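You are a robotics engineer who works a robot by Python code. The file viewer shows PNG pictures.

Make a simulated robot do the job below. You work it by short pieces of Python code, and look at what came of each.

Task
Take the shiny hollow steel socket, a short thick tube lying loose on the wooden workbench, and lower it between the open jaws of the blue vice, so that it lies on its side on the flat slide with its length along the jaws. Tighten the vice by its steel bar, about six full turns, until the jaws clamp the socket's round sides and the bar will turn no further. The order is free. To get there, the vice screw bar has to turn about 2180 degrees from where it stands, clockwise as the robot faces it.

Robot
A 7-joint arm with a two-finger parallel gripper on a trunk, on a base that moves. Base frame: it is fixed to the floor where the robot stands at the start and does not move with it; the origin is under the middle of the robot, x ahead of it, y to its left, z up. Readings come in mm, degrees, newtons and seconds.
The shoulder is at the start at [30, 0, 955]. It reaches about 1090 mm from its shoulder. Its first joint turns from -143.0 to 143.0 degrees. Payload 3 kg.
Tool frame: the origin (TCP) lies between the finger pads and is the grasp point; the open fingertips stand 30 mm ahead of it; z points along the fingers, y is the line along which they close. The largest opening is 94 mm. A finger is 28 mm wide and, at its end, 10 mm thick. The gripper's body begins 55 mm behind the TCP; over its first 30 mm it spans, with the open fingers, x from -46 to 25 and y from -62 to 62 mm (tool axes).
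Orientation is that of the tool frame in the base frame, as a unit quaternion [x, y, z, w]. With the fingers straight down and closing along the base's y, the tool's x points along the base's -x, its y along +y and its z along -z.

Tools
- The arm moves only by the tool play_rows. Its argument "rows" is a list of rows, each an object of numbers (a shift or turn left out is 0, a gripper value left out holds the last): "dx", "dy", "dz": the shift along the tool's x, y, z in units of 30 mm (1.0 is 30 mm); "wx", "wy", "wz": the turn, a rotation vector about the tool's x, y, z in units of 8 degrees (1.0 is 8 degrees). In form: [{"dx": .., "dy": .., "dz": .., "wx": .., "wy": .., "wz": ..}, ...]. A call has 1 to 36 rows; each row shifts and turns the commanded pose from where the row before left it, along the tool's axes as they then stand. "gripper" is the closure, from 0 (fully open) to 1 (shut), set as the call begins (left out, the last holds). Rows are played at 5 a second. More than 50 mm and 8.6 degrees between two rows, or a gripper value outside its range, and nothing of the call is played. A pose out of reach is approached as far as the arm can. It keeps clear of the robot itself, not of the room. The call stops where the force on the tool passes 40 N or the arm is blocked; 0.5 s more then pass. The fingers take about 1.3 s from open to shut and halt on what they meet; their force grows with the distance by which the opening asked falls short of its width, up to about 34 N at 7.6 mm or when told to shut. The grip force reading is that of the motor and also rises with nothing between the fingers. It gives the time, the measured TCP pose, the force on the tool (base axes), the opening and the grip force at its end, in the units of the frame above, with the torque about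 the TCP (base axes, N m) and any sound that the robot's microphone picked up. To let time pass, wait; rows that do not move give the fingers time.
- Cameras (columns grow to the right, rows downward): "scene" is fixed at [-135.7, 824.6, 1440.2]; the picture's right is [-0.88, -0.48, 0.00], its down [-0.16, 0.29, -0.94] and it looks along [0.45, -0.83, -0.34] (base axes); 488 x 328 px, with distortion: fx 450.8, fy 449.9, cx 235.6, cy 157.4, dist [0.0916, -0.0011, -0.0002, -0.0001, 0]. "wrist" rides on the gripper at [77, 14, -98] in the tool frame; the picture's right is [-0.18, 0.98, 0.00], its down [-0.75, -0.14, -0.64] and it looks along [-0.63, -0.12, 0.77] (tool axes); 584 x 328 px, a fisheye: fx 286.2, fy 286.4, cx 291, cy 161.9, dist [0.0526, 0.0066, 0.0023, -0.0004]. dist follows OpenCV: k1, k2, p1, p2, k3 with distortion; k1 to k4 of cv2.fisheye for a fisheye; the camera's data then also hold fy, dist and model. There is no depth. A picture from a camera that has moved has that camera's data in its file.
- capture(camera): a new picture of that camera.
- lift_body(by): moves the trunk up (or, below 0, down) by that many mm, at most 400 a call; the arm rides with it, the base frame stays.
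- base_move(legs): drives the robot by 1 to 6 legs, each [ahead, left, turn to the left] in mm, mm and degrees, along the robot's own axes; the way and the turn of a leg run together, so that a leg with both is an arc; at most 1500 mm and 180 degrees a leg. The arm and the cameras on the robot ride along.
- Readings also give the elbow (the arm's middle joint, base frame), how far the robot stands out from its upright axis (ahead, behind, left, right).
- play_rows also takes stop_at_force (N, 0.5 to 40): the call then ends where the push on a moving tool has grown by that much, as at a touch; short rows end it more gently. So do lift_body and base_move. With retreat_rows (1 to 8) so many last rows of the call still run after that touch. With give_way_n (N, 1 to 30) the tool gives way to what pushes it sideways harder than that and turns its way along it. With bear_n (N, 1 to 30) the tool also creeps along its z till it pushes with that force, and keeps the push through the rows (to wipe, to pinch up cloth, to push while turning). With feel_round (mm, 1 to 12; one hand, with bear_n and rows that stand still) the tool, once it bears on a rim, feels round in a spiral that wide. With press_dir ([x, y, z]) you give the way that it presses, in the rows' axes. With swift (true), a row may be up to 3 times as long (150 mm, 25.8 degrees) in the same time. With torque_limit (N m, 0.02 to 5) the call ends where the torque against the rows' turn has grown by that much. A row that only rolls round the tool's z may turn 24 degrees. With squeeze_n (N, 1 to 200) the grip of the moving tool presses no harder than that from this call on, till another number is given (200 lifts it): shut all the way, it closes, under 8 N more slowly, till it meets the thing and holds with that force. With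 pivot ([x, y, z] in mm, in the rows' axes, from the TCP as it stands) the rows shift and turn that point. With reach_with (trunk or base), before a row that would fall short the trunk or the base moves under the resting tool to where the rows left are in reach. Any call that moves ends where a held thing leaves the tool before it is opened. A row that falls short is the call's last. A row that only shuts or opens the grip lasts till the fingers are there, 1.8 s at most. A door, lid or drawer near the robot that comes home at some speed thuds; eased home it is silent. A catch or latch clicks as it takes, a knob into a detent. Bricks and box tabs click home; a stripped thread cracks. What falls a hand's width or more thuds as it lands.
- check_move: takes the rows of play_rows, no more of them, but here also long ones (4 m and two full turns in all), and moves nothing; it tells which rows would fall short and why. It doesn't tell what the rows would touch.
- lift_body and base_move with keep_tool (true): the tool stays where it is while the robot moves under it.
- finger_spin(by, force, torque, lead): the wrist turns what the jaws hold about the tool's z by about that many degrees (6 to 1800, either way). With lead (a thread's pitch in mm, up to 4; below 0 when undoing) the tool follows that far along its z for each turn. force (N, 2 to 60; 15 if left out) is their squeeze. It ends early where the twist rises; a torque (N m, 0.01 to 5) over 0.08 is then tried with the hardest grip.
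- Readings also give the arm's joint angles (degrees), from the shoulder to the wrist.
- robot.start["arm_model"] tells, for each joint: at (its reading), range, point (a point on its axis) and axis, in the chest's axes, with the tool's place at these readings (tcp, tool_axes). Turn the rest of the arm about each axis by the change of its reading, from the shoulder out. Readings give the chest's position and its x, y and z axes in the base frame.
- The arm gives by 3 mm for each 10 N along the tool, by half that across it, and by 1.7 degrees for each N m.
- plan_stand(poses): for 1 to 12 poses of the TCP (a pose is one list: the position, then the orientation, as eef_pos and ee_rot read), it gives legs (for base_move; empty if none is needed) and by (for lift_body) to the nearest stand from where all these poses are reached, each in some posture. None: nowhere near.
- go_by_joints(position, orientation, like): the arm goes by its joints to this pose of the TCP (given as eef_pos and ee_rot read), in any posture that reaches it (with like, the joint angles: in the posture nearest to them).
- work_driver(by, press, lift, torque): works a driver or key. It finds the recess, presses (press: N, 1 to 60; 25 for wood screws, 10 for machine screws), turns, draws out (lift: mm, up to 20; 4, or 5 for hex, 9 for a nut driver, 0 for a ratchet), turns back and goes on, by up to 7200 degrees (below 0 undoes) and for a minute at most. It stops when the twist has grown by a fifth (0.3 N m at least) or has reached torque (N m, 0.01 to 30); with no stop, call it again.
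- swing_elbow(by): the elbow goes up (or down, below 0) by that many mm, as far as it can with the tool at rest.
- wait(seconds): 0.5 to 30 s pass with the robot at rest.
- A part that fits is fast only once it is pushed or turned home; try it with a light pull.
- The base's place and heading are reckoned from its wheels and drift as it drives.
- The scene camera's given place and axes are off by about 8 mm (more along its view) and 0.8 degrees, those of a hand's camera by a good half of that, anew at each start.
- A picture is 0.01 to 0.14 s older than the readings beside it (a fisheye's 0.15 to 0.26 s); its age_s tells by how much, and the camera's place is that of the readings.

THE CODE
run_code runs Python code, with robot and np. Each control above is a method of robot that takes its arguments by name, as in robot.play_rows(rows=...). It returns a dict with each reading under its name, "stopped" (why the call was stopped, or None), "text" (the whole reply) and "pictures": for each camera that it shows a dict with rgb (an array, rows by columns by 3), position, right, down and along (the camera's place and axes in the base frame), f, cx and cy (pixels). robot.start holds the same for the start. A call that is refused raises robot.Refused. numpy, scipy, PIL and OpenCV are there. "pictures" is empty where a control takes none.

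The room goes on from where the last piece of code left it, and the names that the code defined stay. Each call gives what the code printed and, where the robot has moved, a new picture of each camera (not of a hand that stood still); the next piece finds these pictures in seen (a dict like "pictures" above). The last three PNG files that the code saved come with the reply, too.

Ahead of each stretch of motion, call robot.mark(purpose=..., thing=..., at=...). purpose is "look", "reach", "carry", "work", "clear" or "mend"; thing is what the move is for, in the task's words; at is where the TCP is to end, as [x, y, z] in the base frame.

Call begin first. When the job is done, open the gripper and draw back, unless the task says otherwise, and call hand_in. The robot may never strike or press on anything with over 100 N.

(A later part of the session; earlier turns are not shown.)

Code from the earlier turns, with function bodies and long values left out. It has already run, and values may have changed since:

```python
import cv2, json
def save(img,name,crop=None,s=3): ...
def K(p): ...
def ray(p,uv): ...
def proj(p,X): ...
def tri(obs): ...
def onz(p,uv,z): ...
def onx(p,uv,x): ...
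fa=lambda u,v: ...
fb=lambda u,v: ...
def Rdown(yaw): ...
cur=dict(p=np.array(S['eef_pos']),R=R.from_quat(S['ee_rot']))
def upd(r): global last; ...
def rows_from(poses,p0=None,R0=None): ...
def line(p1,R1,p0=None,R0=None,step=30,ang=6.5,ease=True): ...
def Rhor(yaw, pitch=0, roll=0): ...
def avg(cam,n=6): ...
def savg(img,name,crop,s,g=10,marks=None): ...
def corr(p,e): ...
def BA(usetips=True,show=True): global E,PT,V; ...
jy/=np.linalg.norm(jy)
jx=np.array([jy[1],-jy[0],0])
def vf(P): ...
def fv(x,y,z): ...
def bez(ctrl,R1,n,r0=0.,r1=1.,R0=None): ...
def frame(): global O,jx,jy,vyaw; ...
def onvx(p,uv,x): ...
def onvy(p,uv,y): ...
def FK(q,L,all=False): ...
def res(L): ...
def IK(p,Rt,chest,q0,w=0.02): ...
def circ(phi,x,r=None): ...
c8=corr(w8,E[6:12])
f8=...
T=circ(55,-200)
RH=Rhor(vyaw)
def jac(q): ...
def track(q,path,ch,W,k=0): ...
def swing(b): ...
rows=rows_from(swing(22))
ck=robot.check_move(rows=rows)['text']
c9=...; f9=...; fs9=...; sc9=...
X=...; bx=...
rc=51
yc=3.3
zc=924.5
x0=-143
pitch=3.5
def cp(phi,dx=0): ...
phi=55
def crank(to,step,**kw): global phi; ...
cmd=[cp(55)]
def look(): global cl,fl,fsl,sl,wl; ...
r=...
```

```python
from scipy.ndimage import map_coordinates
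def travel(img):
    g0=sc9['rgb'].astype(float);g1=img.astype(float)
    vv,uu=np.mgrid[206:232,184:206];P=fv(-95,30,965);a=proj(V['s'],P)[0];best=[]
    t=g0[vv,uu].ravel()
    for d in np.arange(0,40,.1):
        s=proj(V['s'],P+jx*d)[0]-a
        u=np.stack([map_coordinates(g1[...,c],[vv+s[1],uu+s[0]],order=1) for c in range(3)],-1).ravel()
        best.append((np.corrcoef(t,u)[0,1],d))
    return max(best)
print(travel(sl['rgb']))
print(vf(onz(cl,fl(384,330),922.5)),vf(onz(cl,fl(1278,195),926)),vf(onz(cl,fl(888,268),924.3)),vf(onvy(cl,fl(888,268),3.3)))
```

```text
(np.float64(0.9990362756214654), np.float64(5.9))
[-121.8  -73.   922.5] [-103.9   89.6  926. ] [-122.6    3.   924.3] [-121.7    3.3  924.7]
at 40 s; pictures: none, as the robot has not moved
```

```python
def intool(uv,xt=18.5):
    o,d=ray(cl,uv);o=cur['R'].inv().apply(o-cur['p']);d=cur['R'].inv().apply(d);return (o+d*(xt-o[0])/d[0]).round(1)
print('bar',intool(fl(575,288)),'tip',intool(f9(505,435),14),intool(f9(505,435),13))
print('scene tip',vf(onvy(V['s'],fsl(860,522),-39.4)),'bar ball',vf(onvy(V['s'],fsl(580,745),73)),'before',vf(onvy(V['s'],fs9(288,770),73)))
```

```text
bar [18.5  2.2 27.5] tip [14.   1.5 35.8] [13.   1.4 37.9]
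scene tip [-109.6  -39.4  928.7] bar ball [-114.    73.   924.9] before [-120.7   73.   920.8]
at 40 s; pictures: none, as the robot has not moved
```

```python
pitch=6.0
def cp(phi,dx=0):
    x=-139.5+4.5*np.clip((phi-430)/120,0,1)+pitch*(phi-430)/360+dx
    return fv(x,yc-rc*np.sin(np.radians(phi)),zc+rc*np.cos(np.radians(phi)))
r=crank(1150,20);look();print(travel(sl['rgb']))
```

```text
{'stopped': None, 'clock': 47.3, 'eef_pos': [298.0, 43.2, 944.8], 'ee_rot': [0.035, 0.706, -0.038, 0.706], 'force': [1.1, 0.1, 2.6], 'moment': [0.01, -0.04, 0.01], 'opening': 0.1, 'grasp_force': 26.2, 'joint angles': [-10.7, 20.2, 2.7, 28.9, 12.5, -29.1, -3.5], 'trunk travel left (down, up)': [-47.0, 343.0], 'robot x, y, heading': [-438.4, -2.4, 0.1]}
[-124.7  -44.6  944.8] [-123.   -44.6  941.9] []
(np.float64(0.9985809994464288), np.float64(17.7))
at 47 s; pictures: scene, wrist, a.png, b.png
```

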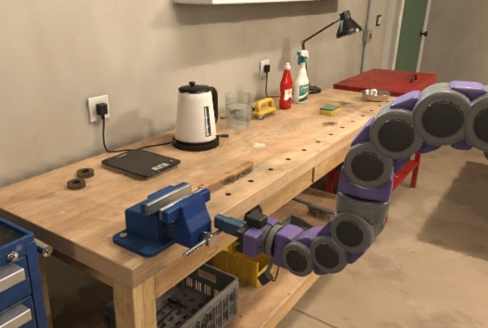

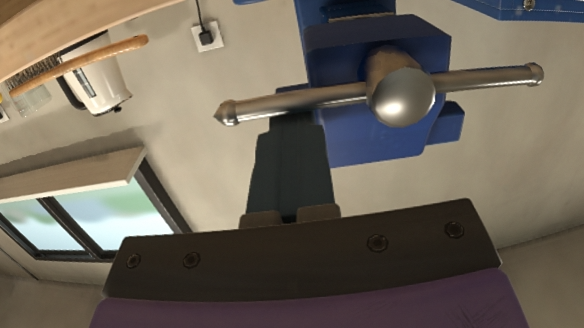

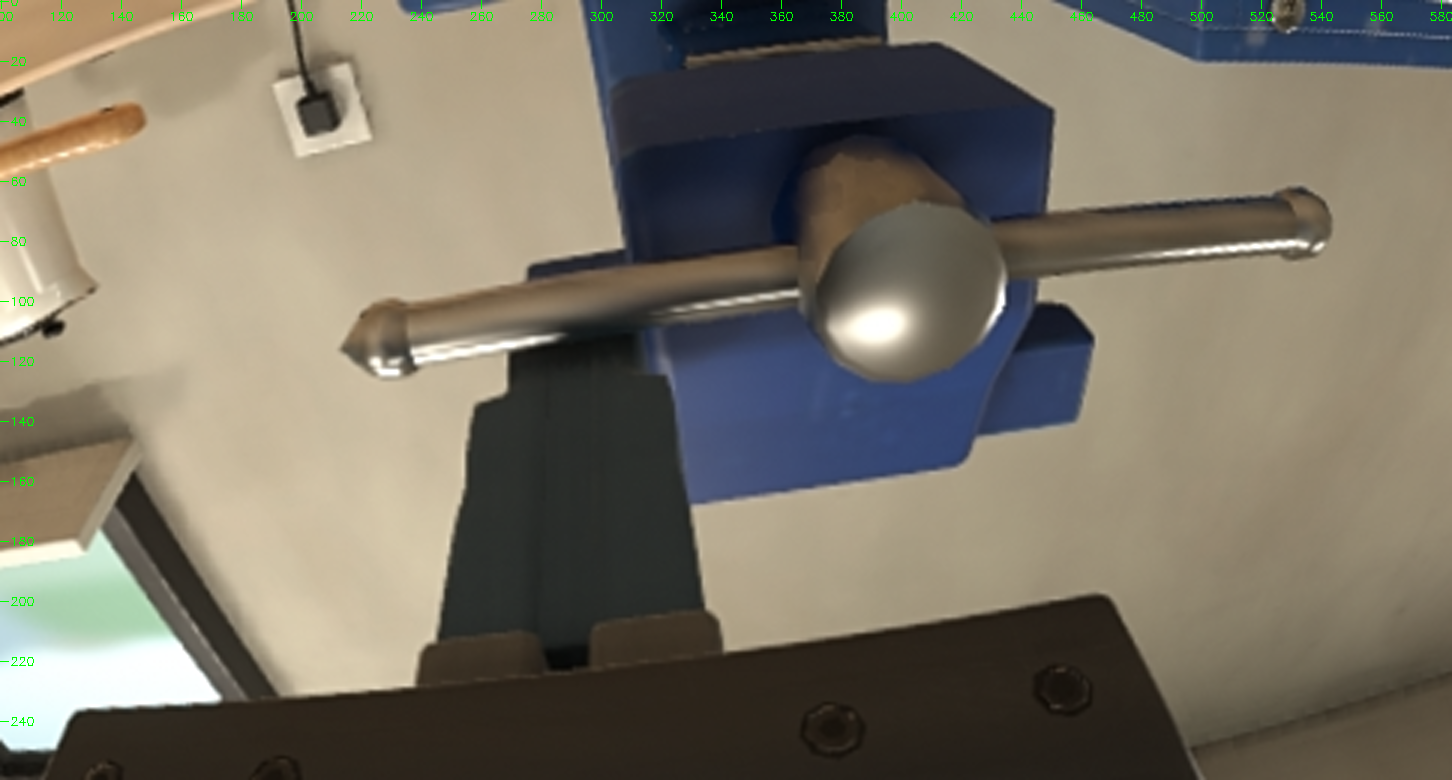

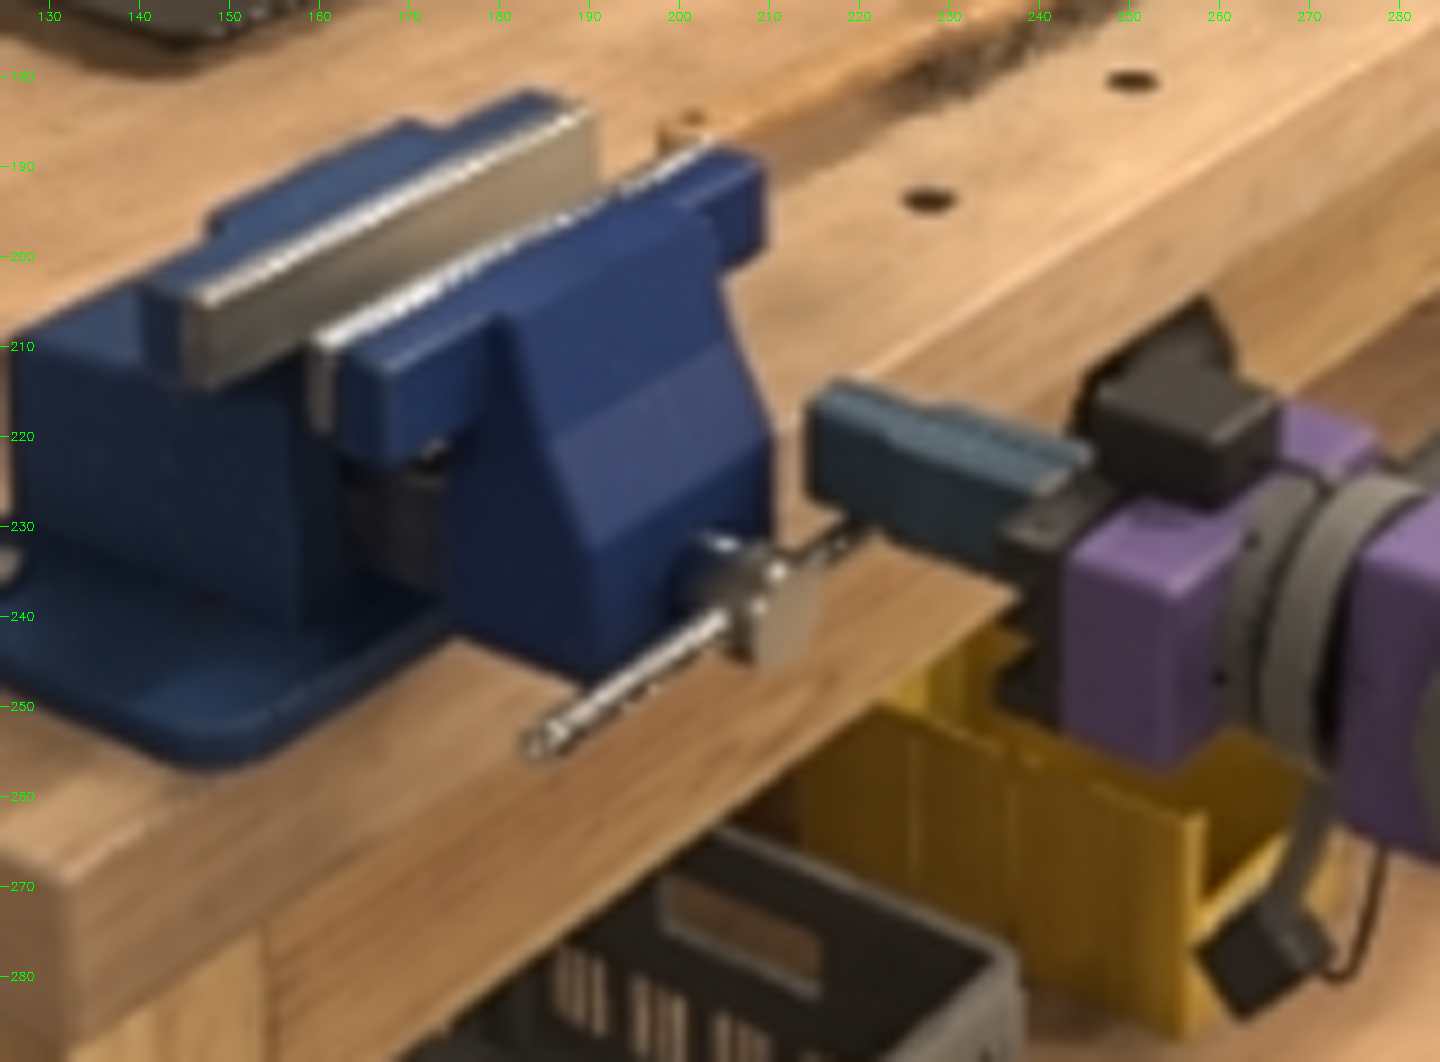

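```python
r=crank(1870,20);look();print(travel(sl['rgb']))
```

```text
{'stopped': None, 'clock': 54.9, 'eef_pos': [308.6, 40.3, 946.4], 'ee_rot': [0.035, 0.706, -0.04, 0.706], 'force': [1.4, 0.6, 0.7], 'moment': [-0.04, -0.04, 0.02], 'opening': 0.1, 'grasp_force': 26.1, 'joint angles': [-10.2, 20.4, 2.5, 28.3, 12.1, -28.5, -3.7], 'trunk travel left (down, up)': [-47.0, 343.0], 'robot x, y, heading': [-438.4, -2.4, 0.1]}
[-113.8  -46.3  946.4] [-111.   -44.6  941.9] []
(np.float64(0.9987976656526414), np.float64(29.5))
at 55 s; pictures: scene, wrist, a.png, b.png
```

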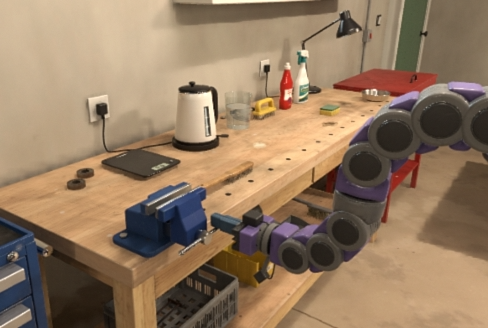

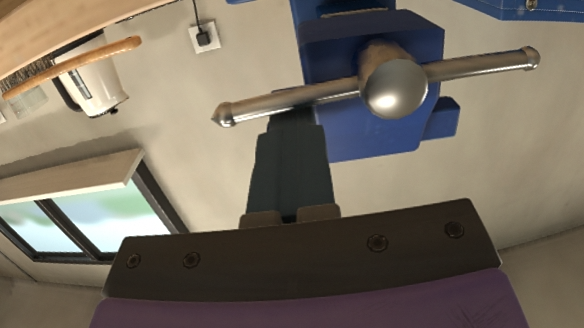

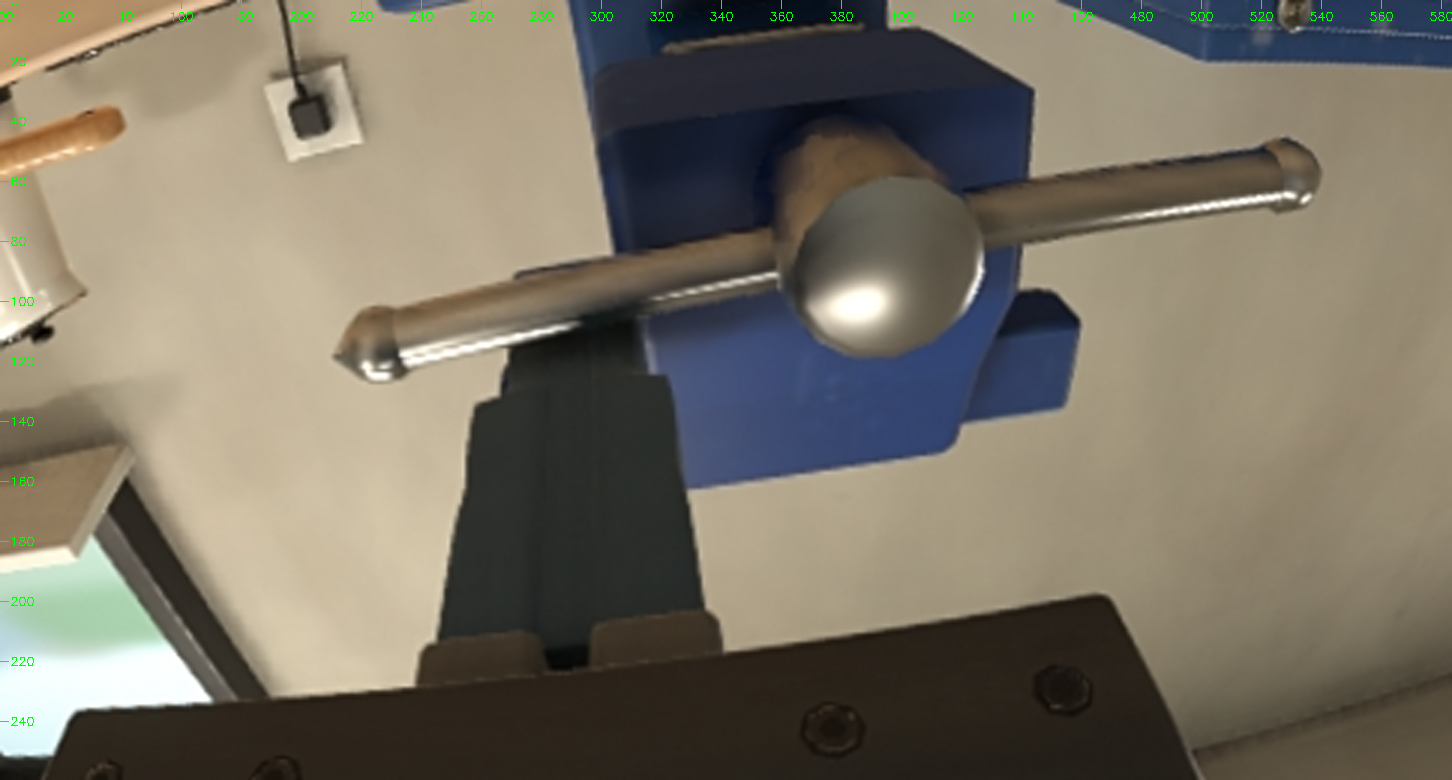

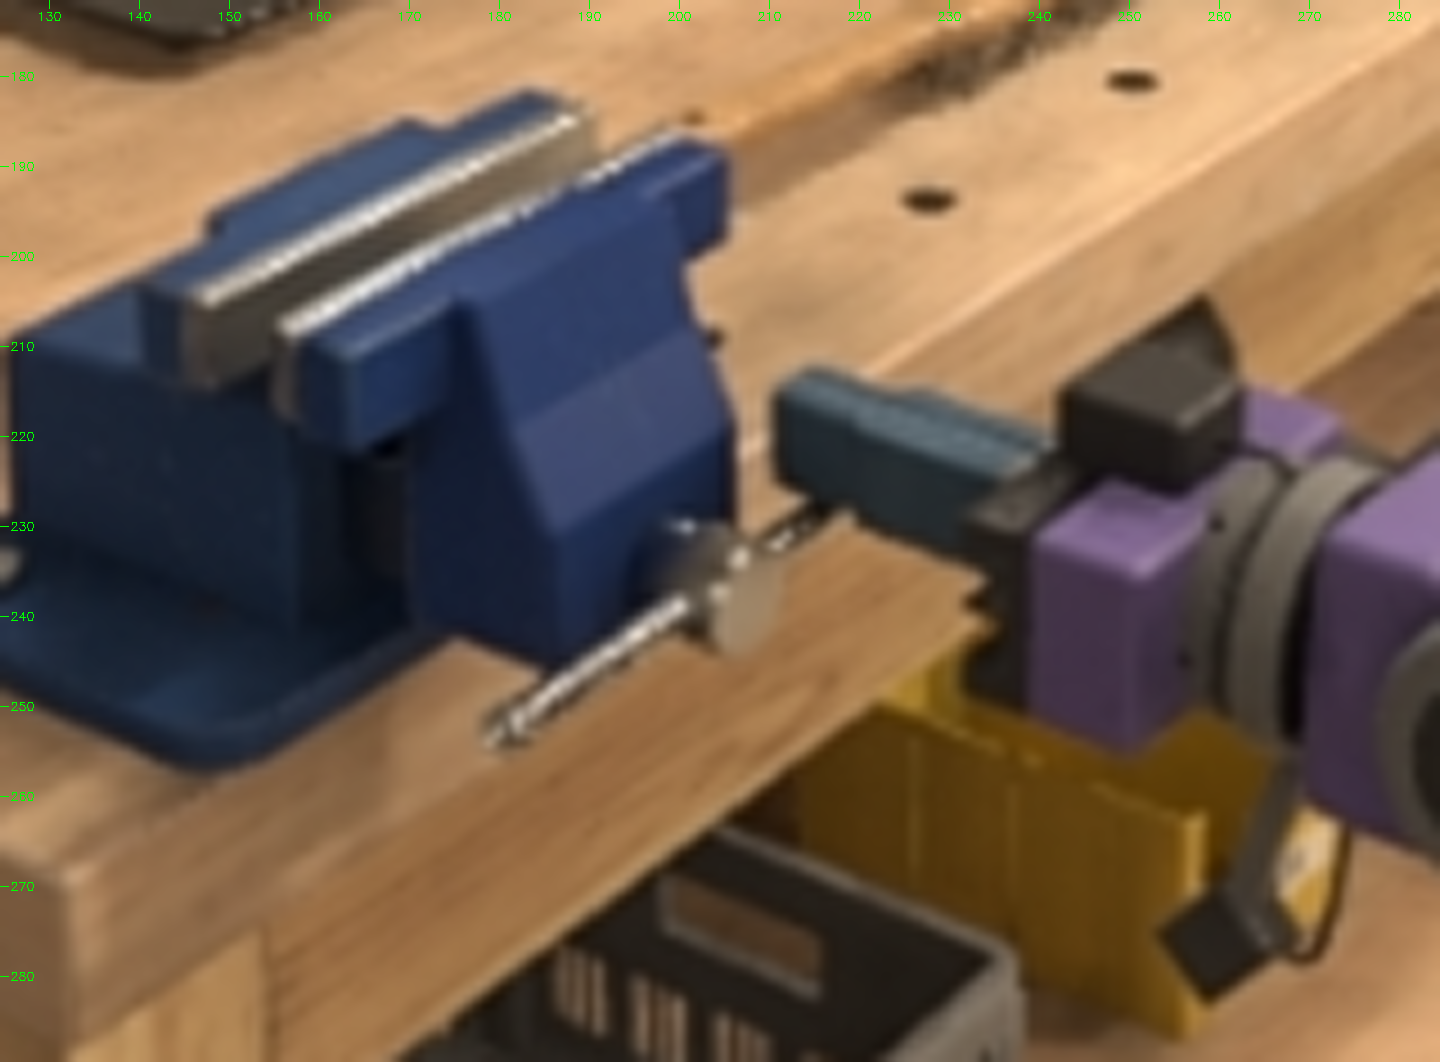

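```python
def cp(phi,dx=0):
    k=np.clip((phi-1870)/240,0,1);rr=rc+3*k
    x=-135+3*k+pitch*(phi-430)/360+dx
    return fv(x,yc-rr*np.sin(np.radians(phi)),zc-1.5*k+rr*np.cos(np.radians(phi)))
r=crank(2130,20)
if not r['stopped']:
    r=crank(2310,5,stop_at_force=28);print(r['text'])
look();print(travel(sl['rgb']))
```

```text
{'stopped': None, 'clock': 57.9, 'eef_pos': [323.4, 117.9, 969.9], 'ee_rot': [0.036, 0.708, -0.04, 0.704], 'force': [-0.6, 0.5, -1.1], 'moment': [0.03, -0.02, 0.03], 'opening': 0.1, 'grasp_force': 26.3, 'joint angles': [-19.9, 20.1, 3.4, 26.5, 20.8, -26.1, -8.2], 'trunk travel left (down, up)': [-47.0, 343.0], 'robot x, y, heading': [-438.3, -2.2, 0.2]}
[-107.5   32.5  969.9] [-103.7   30.3  969.8] []
{'stopped': "stopped in row 28: the force on the tool changed by as much as was asked; the commanded pose now lies on the row's line, as far along as the tool got", 'clock': 64.1, 'eef_pos': [318.9, 36.6, 926.5], 'ee_rot': [0.038, 0.695, -0.037, 0.717], 'force': [-2.6, 0.3, 4.0], 'moment': [0.05, 0.01, 0.04], 'opening': 0.1, 'grasp_force': 26.0, 'joint angles': [-9.8, 22.1, 2.6, 27.1, 11.3, -29.1, -2.9], 'trunk travel left (down, up)': [-47.0, 343.0], 'robot x, y, heading': [-438.5, -2.3, 0.1]}
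[-103.2  -48.9  926.5] [-100.7  -23.7  876.2] []
clock: 64.1
eef_pos: [318.9, 36.6, 926.5]
ee_rot: [0.038, 0.695, -0.037, 0.717]
force: [-2.6, 0.3, 4.0]
moment: [0.05, 0.01, 0.04]
opening: 0.1
grasp_force: 26.0
joint angles: [-9.8, 22.1, 2.6, 27.1, 11.3, -29.1, -2.9]
elbow: [13.7, 59.6, 1139.8]
joints allow a turn about the tool's z of: [190.0, -180.0]
trunk travel left (down, up): [-47.0, 343.0]
robot x, y, heading: [-438.5, -2.3, 0.1]
stands out: [787.0, 285.0, 237.0, 237.0]
chest position: [-434.8, 1.8, 1039.5]
chest axes: [[1.0, 0.006, -0.002], [-0.006, 1.0, -0.0011], [0.002, 0.0011, 1.0]]
stopped in row 28: the force on the tool changed by as much as was asked; the commanded pose now lies on the row's line, as far along as the tool got
(np.float64(0.9985142876645392), np.float64(36.0))
at 64 s; pictures: scene, wrist, a.png, b.png
```

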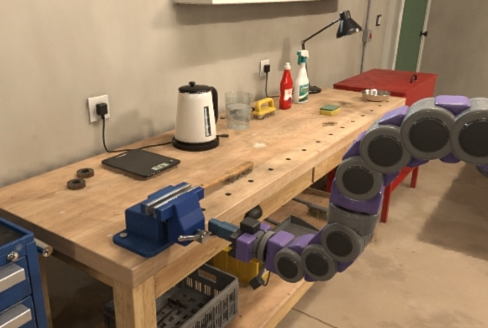

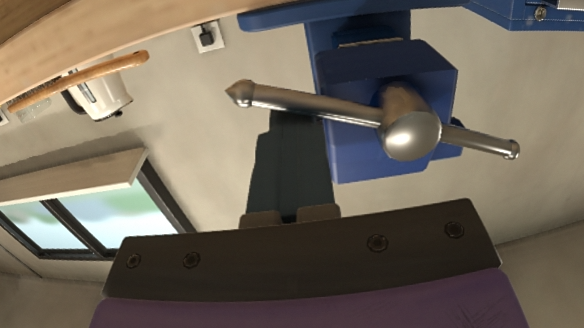

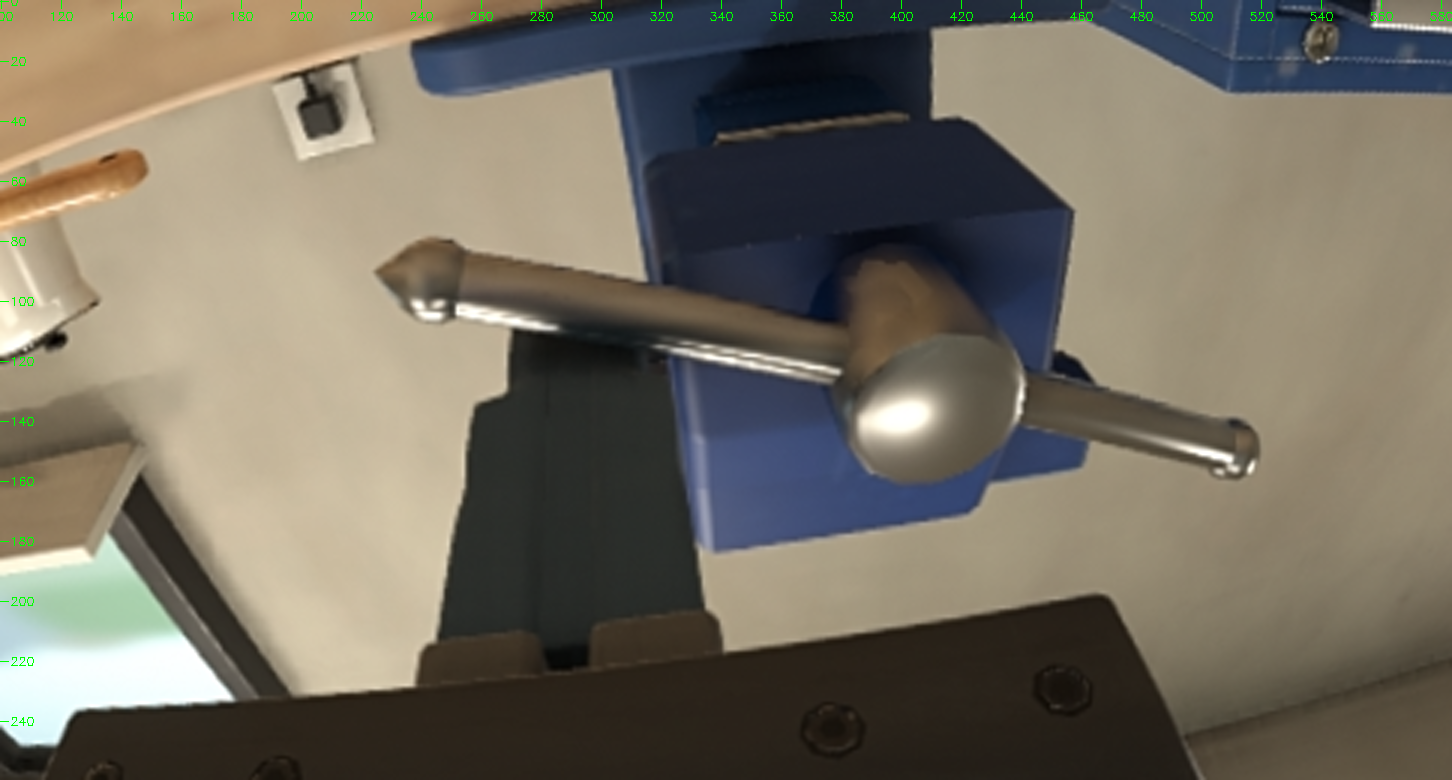

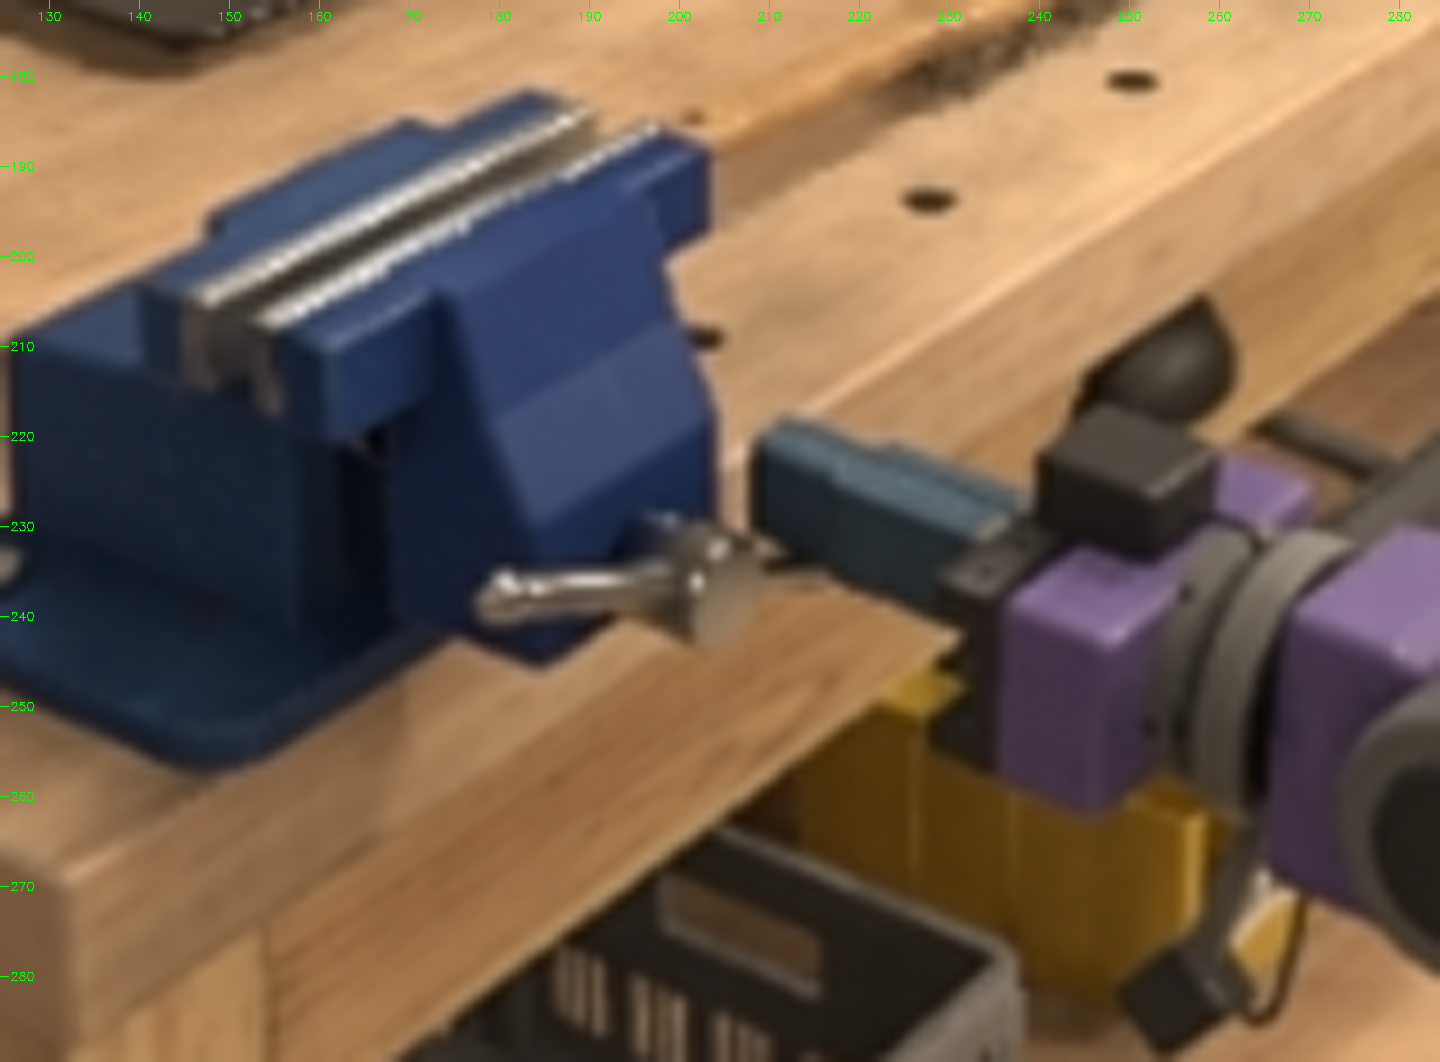

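```python
slA=sl
def barang(uv):
    P=vf(onvx(V['s'],fsl(*uv),-124+36.3));return P,np.degrees(np.arctan2(P[2]-924.3,P[1]))
print(barang((500,598)))
T=cur['p']+np.array([0,0,-22])+jy*3
robot.mark(purpose='work',thing='vice screw bar',at=T.tolist())
r=upd(robot.play_rows(rows=rows_from(line(T,cur['R'],step=2,ease=False)),stop_at_force=33))
look();print(travel(sl['rgb']))
a=slA['rgb'][225:250,170:215];b=sl['rgb'][225:250,170:215]
save(np.vstack([a,b]),'c.png',None,16)
print(cv2.phaseCorrelate(a[6:20,4:20].mean(2),b[6:20,4:20].mean(2)))
```

```text
(array([-87.7,  69.2, 952. ]), np.float64(21.815683471984066))
{'stopped': "stopped in row 11: the force on the tool changed by as much as was asked; the commanded pose now lies on the row's line, as far along as the tool got", 'clock': 66.7, 'eef_pos': [319.8, 36.8, 925.4], 'ee_rot': [0.041, 0.683, -0.036, 0.728], 'force': [-7.5, -1.1, 7.5], 'moment': [0.05, 0.01, 0.05], 'opening': 0.1, 'grasp_force': 25.7, 'joint angles': [-10.3, 22.7, 2.8, 26.8, 11.6, -29.8, -2.4], 'trunk travel left (down, up)': [-47.0, 343.0], 'robot x, y, heading': [-438.5, -2.2, 0.2]}
(np.float64(0.9985117982520505), np.float64(36.0))
((-0.07349225798135173, 0.052960808691515204), 0.8957173249844875)
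at 67 s; pictures: scene, wrist, a.png, b.png, c.png
```

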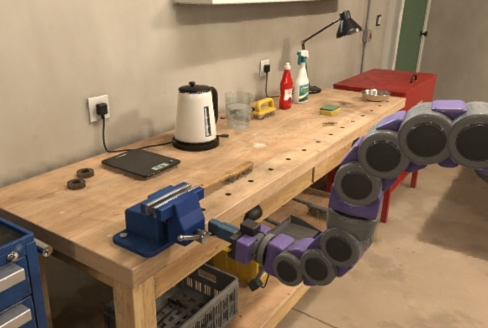

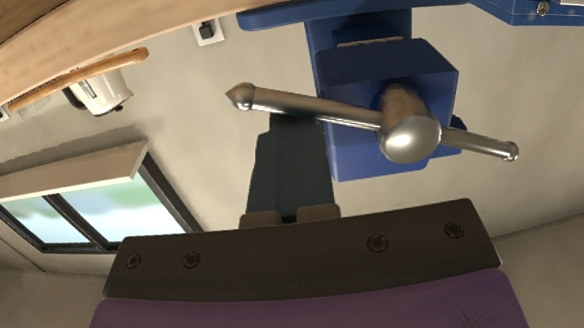

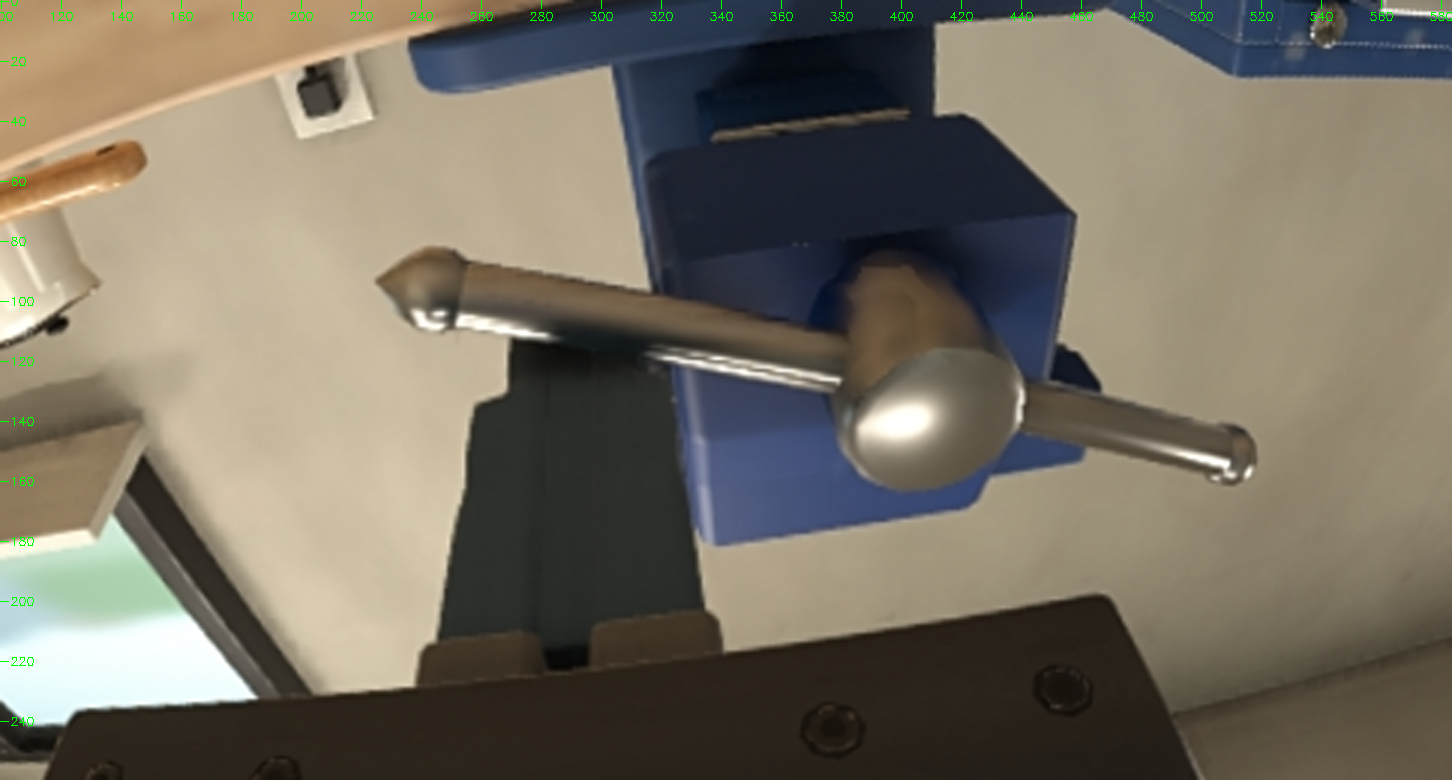

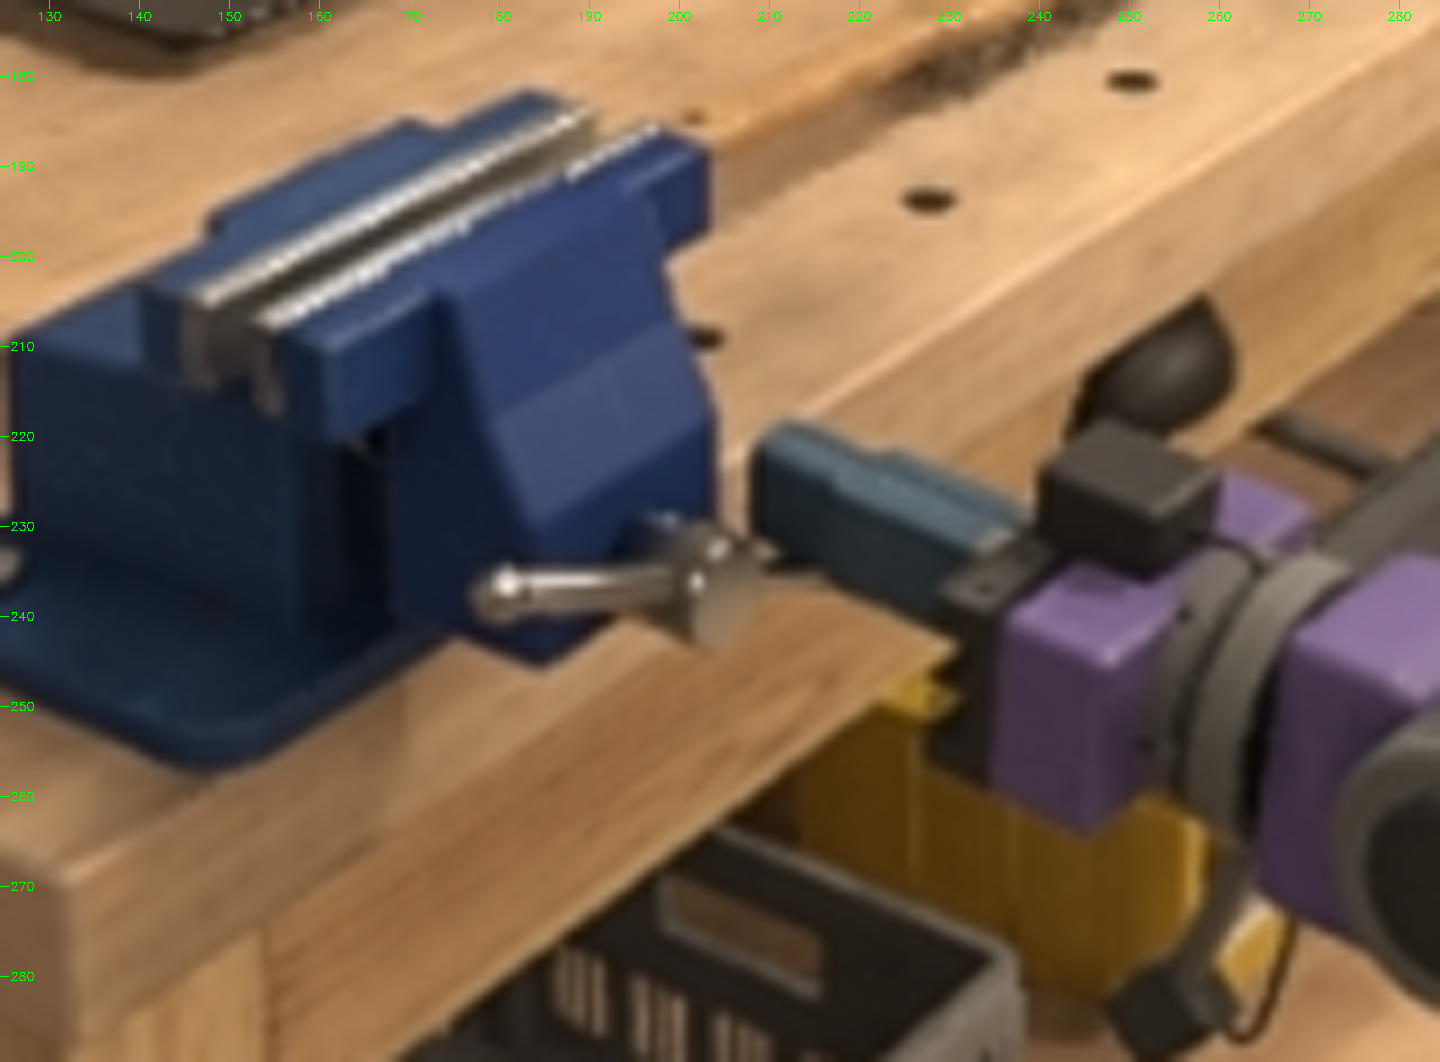

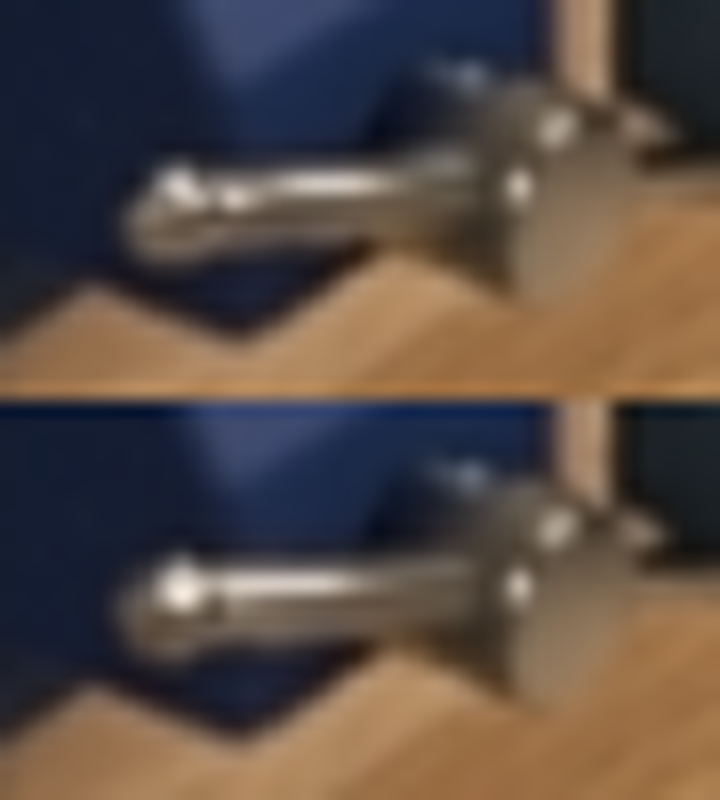

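```python
p0=cur['p'].copy();T1=p0-jx*45+[0,0,18];T2=p0-jx*130+[0,0,50]
robot.mark(purpose='clear',thing='vice screw bar',at=T2.tolist())
r=upd(robot.play_rows(rows=rows_from(bez([p0,p0-jx*4+[0,0,10],T1],cur['R'],5))))
if not r['stopped']:
    r=upd(robot.play_rows(rows=rows_from(line(T2,cur['R'],step=13)),gripper=0))
look();print(travel(sl['rgb']))
big=avg('scene',20)['rgb'][205:245,145:185].astype(float)
save((255*np.clip(big/110,0,1)**.6).astype(np.uint8),'c.png',None,20)
```

```text
{'stopped': None, 'clock': 68.0, 'eef_pos': [277.3, 42.6, 939.8], 'ee_rot': [0.039, 0.685, -0.037, 0.727], 'force': [-0.4, 0.4, -0.2], 'moment': [0.01, 0.0, 0.0], 'opening': 0.1, 'grasp_force': 26.2, 'joint angles': [-11.5, 20.6, 3.3, 30.2, 12.1, -32.3, -2.0], 'trunk travel left (down, up)': [-47.0, 343.0], 'robot x, y, heading': [-438.4, -2.2, 0.1]}
{'stopped': None, 'clock': 70.1, 'eef_pos': [190.5, 51.2, 975.3], 'ee_rot': [0.039, 0.687, -0.036, 0.725], 'force': [-0.5, -0.1, -0.5], 'moment': [0.03, 0.02, 0.0], 'opening': 94.0, 'grasp_force': 0.0, 'joint angles': [-14.3, 17.0, 4.9, 36.3, 13.5, -36.9, -1.8], 'trunk travel left (down, up)': [-47.0, 343.0], 'robot x, y, heading': [-438.4, -2.2, 0.1]}
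(np.float64(0.9984550790907126), np.float64(35.9))
at 70 s; pictures: scene, wrist, a.png, b.png, c.png
```

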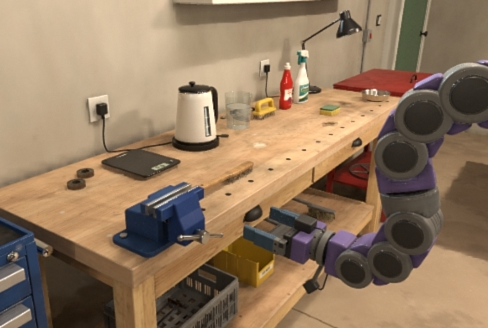

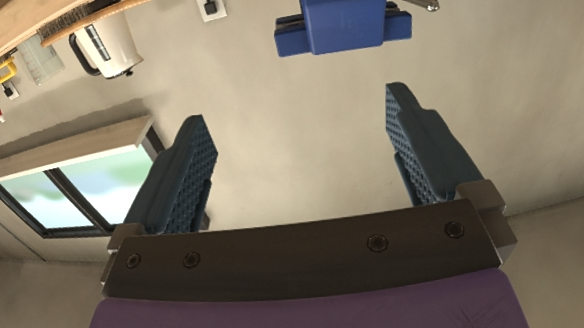

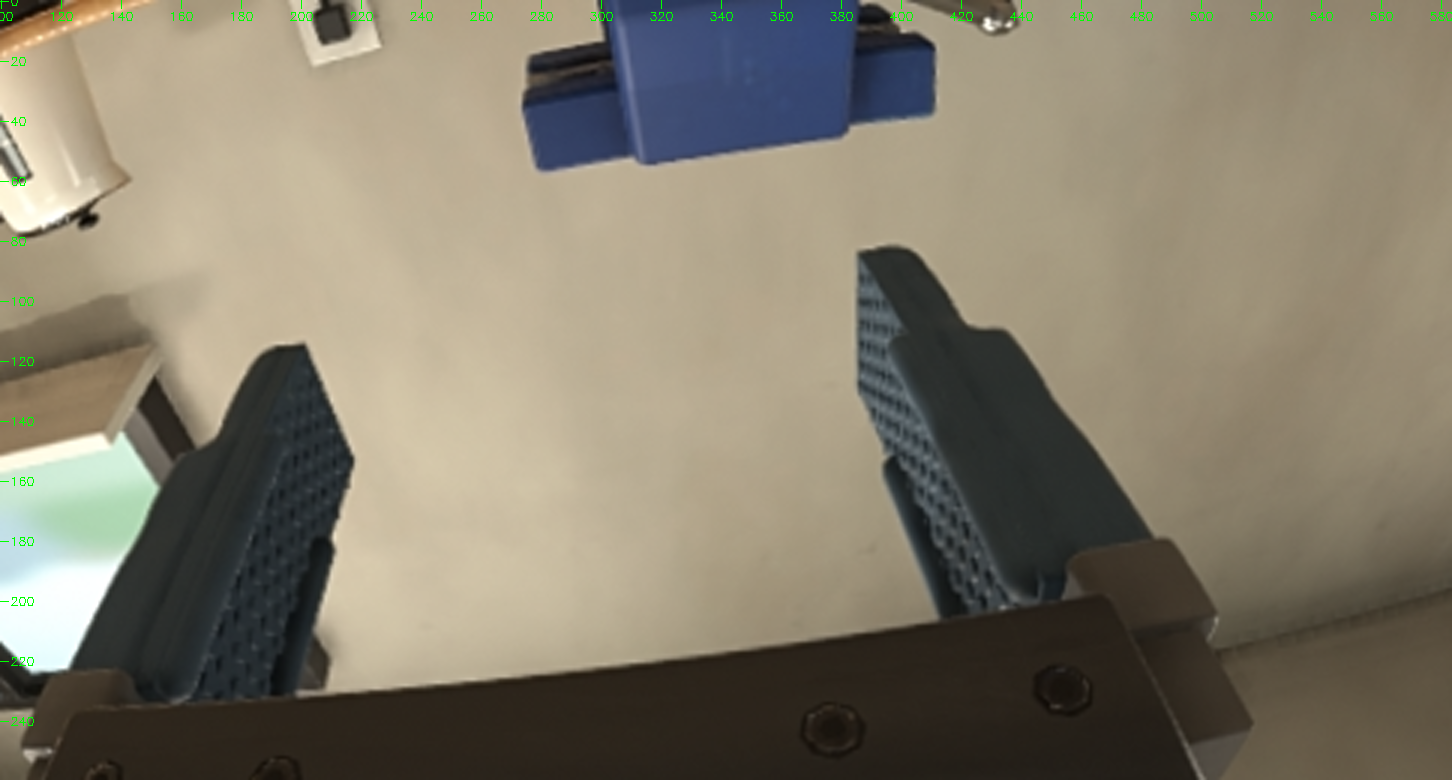

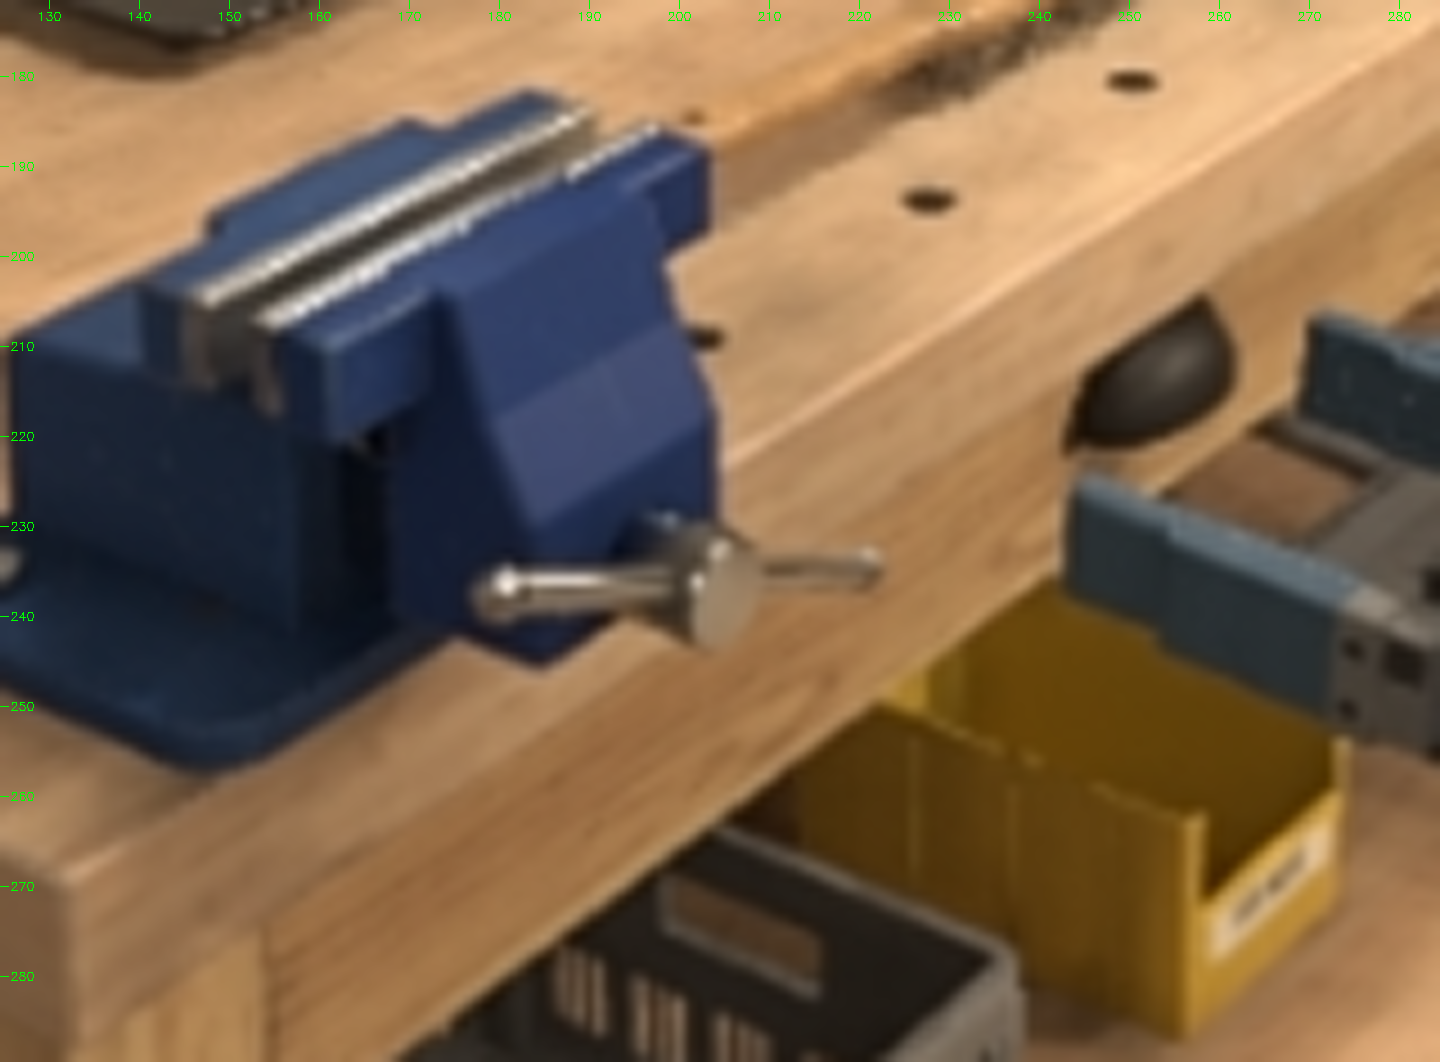

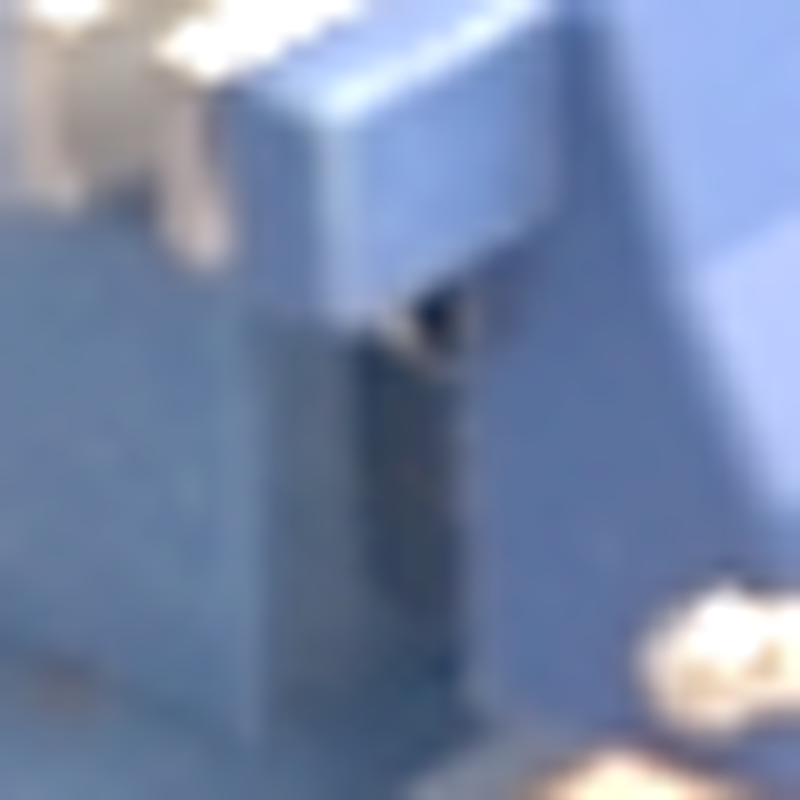

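Request:
hand_in()

```text
Handed in.
```

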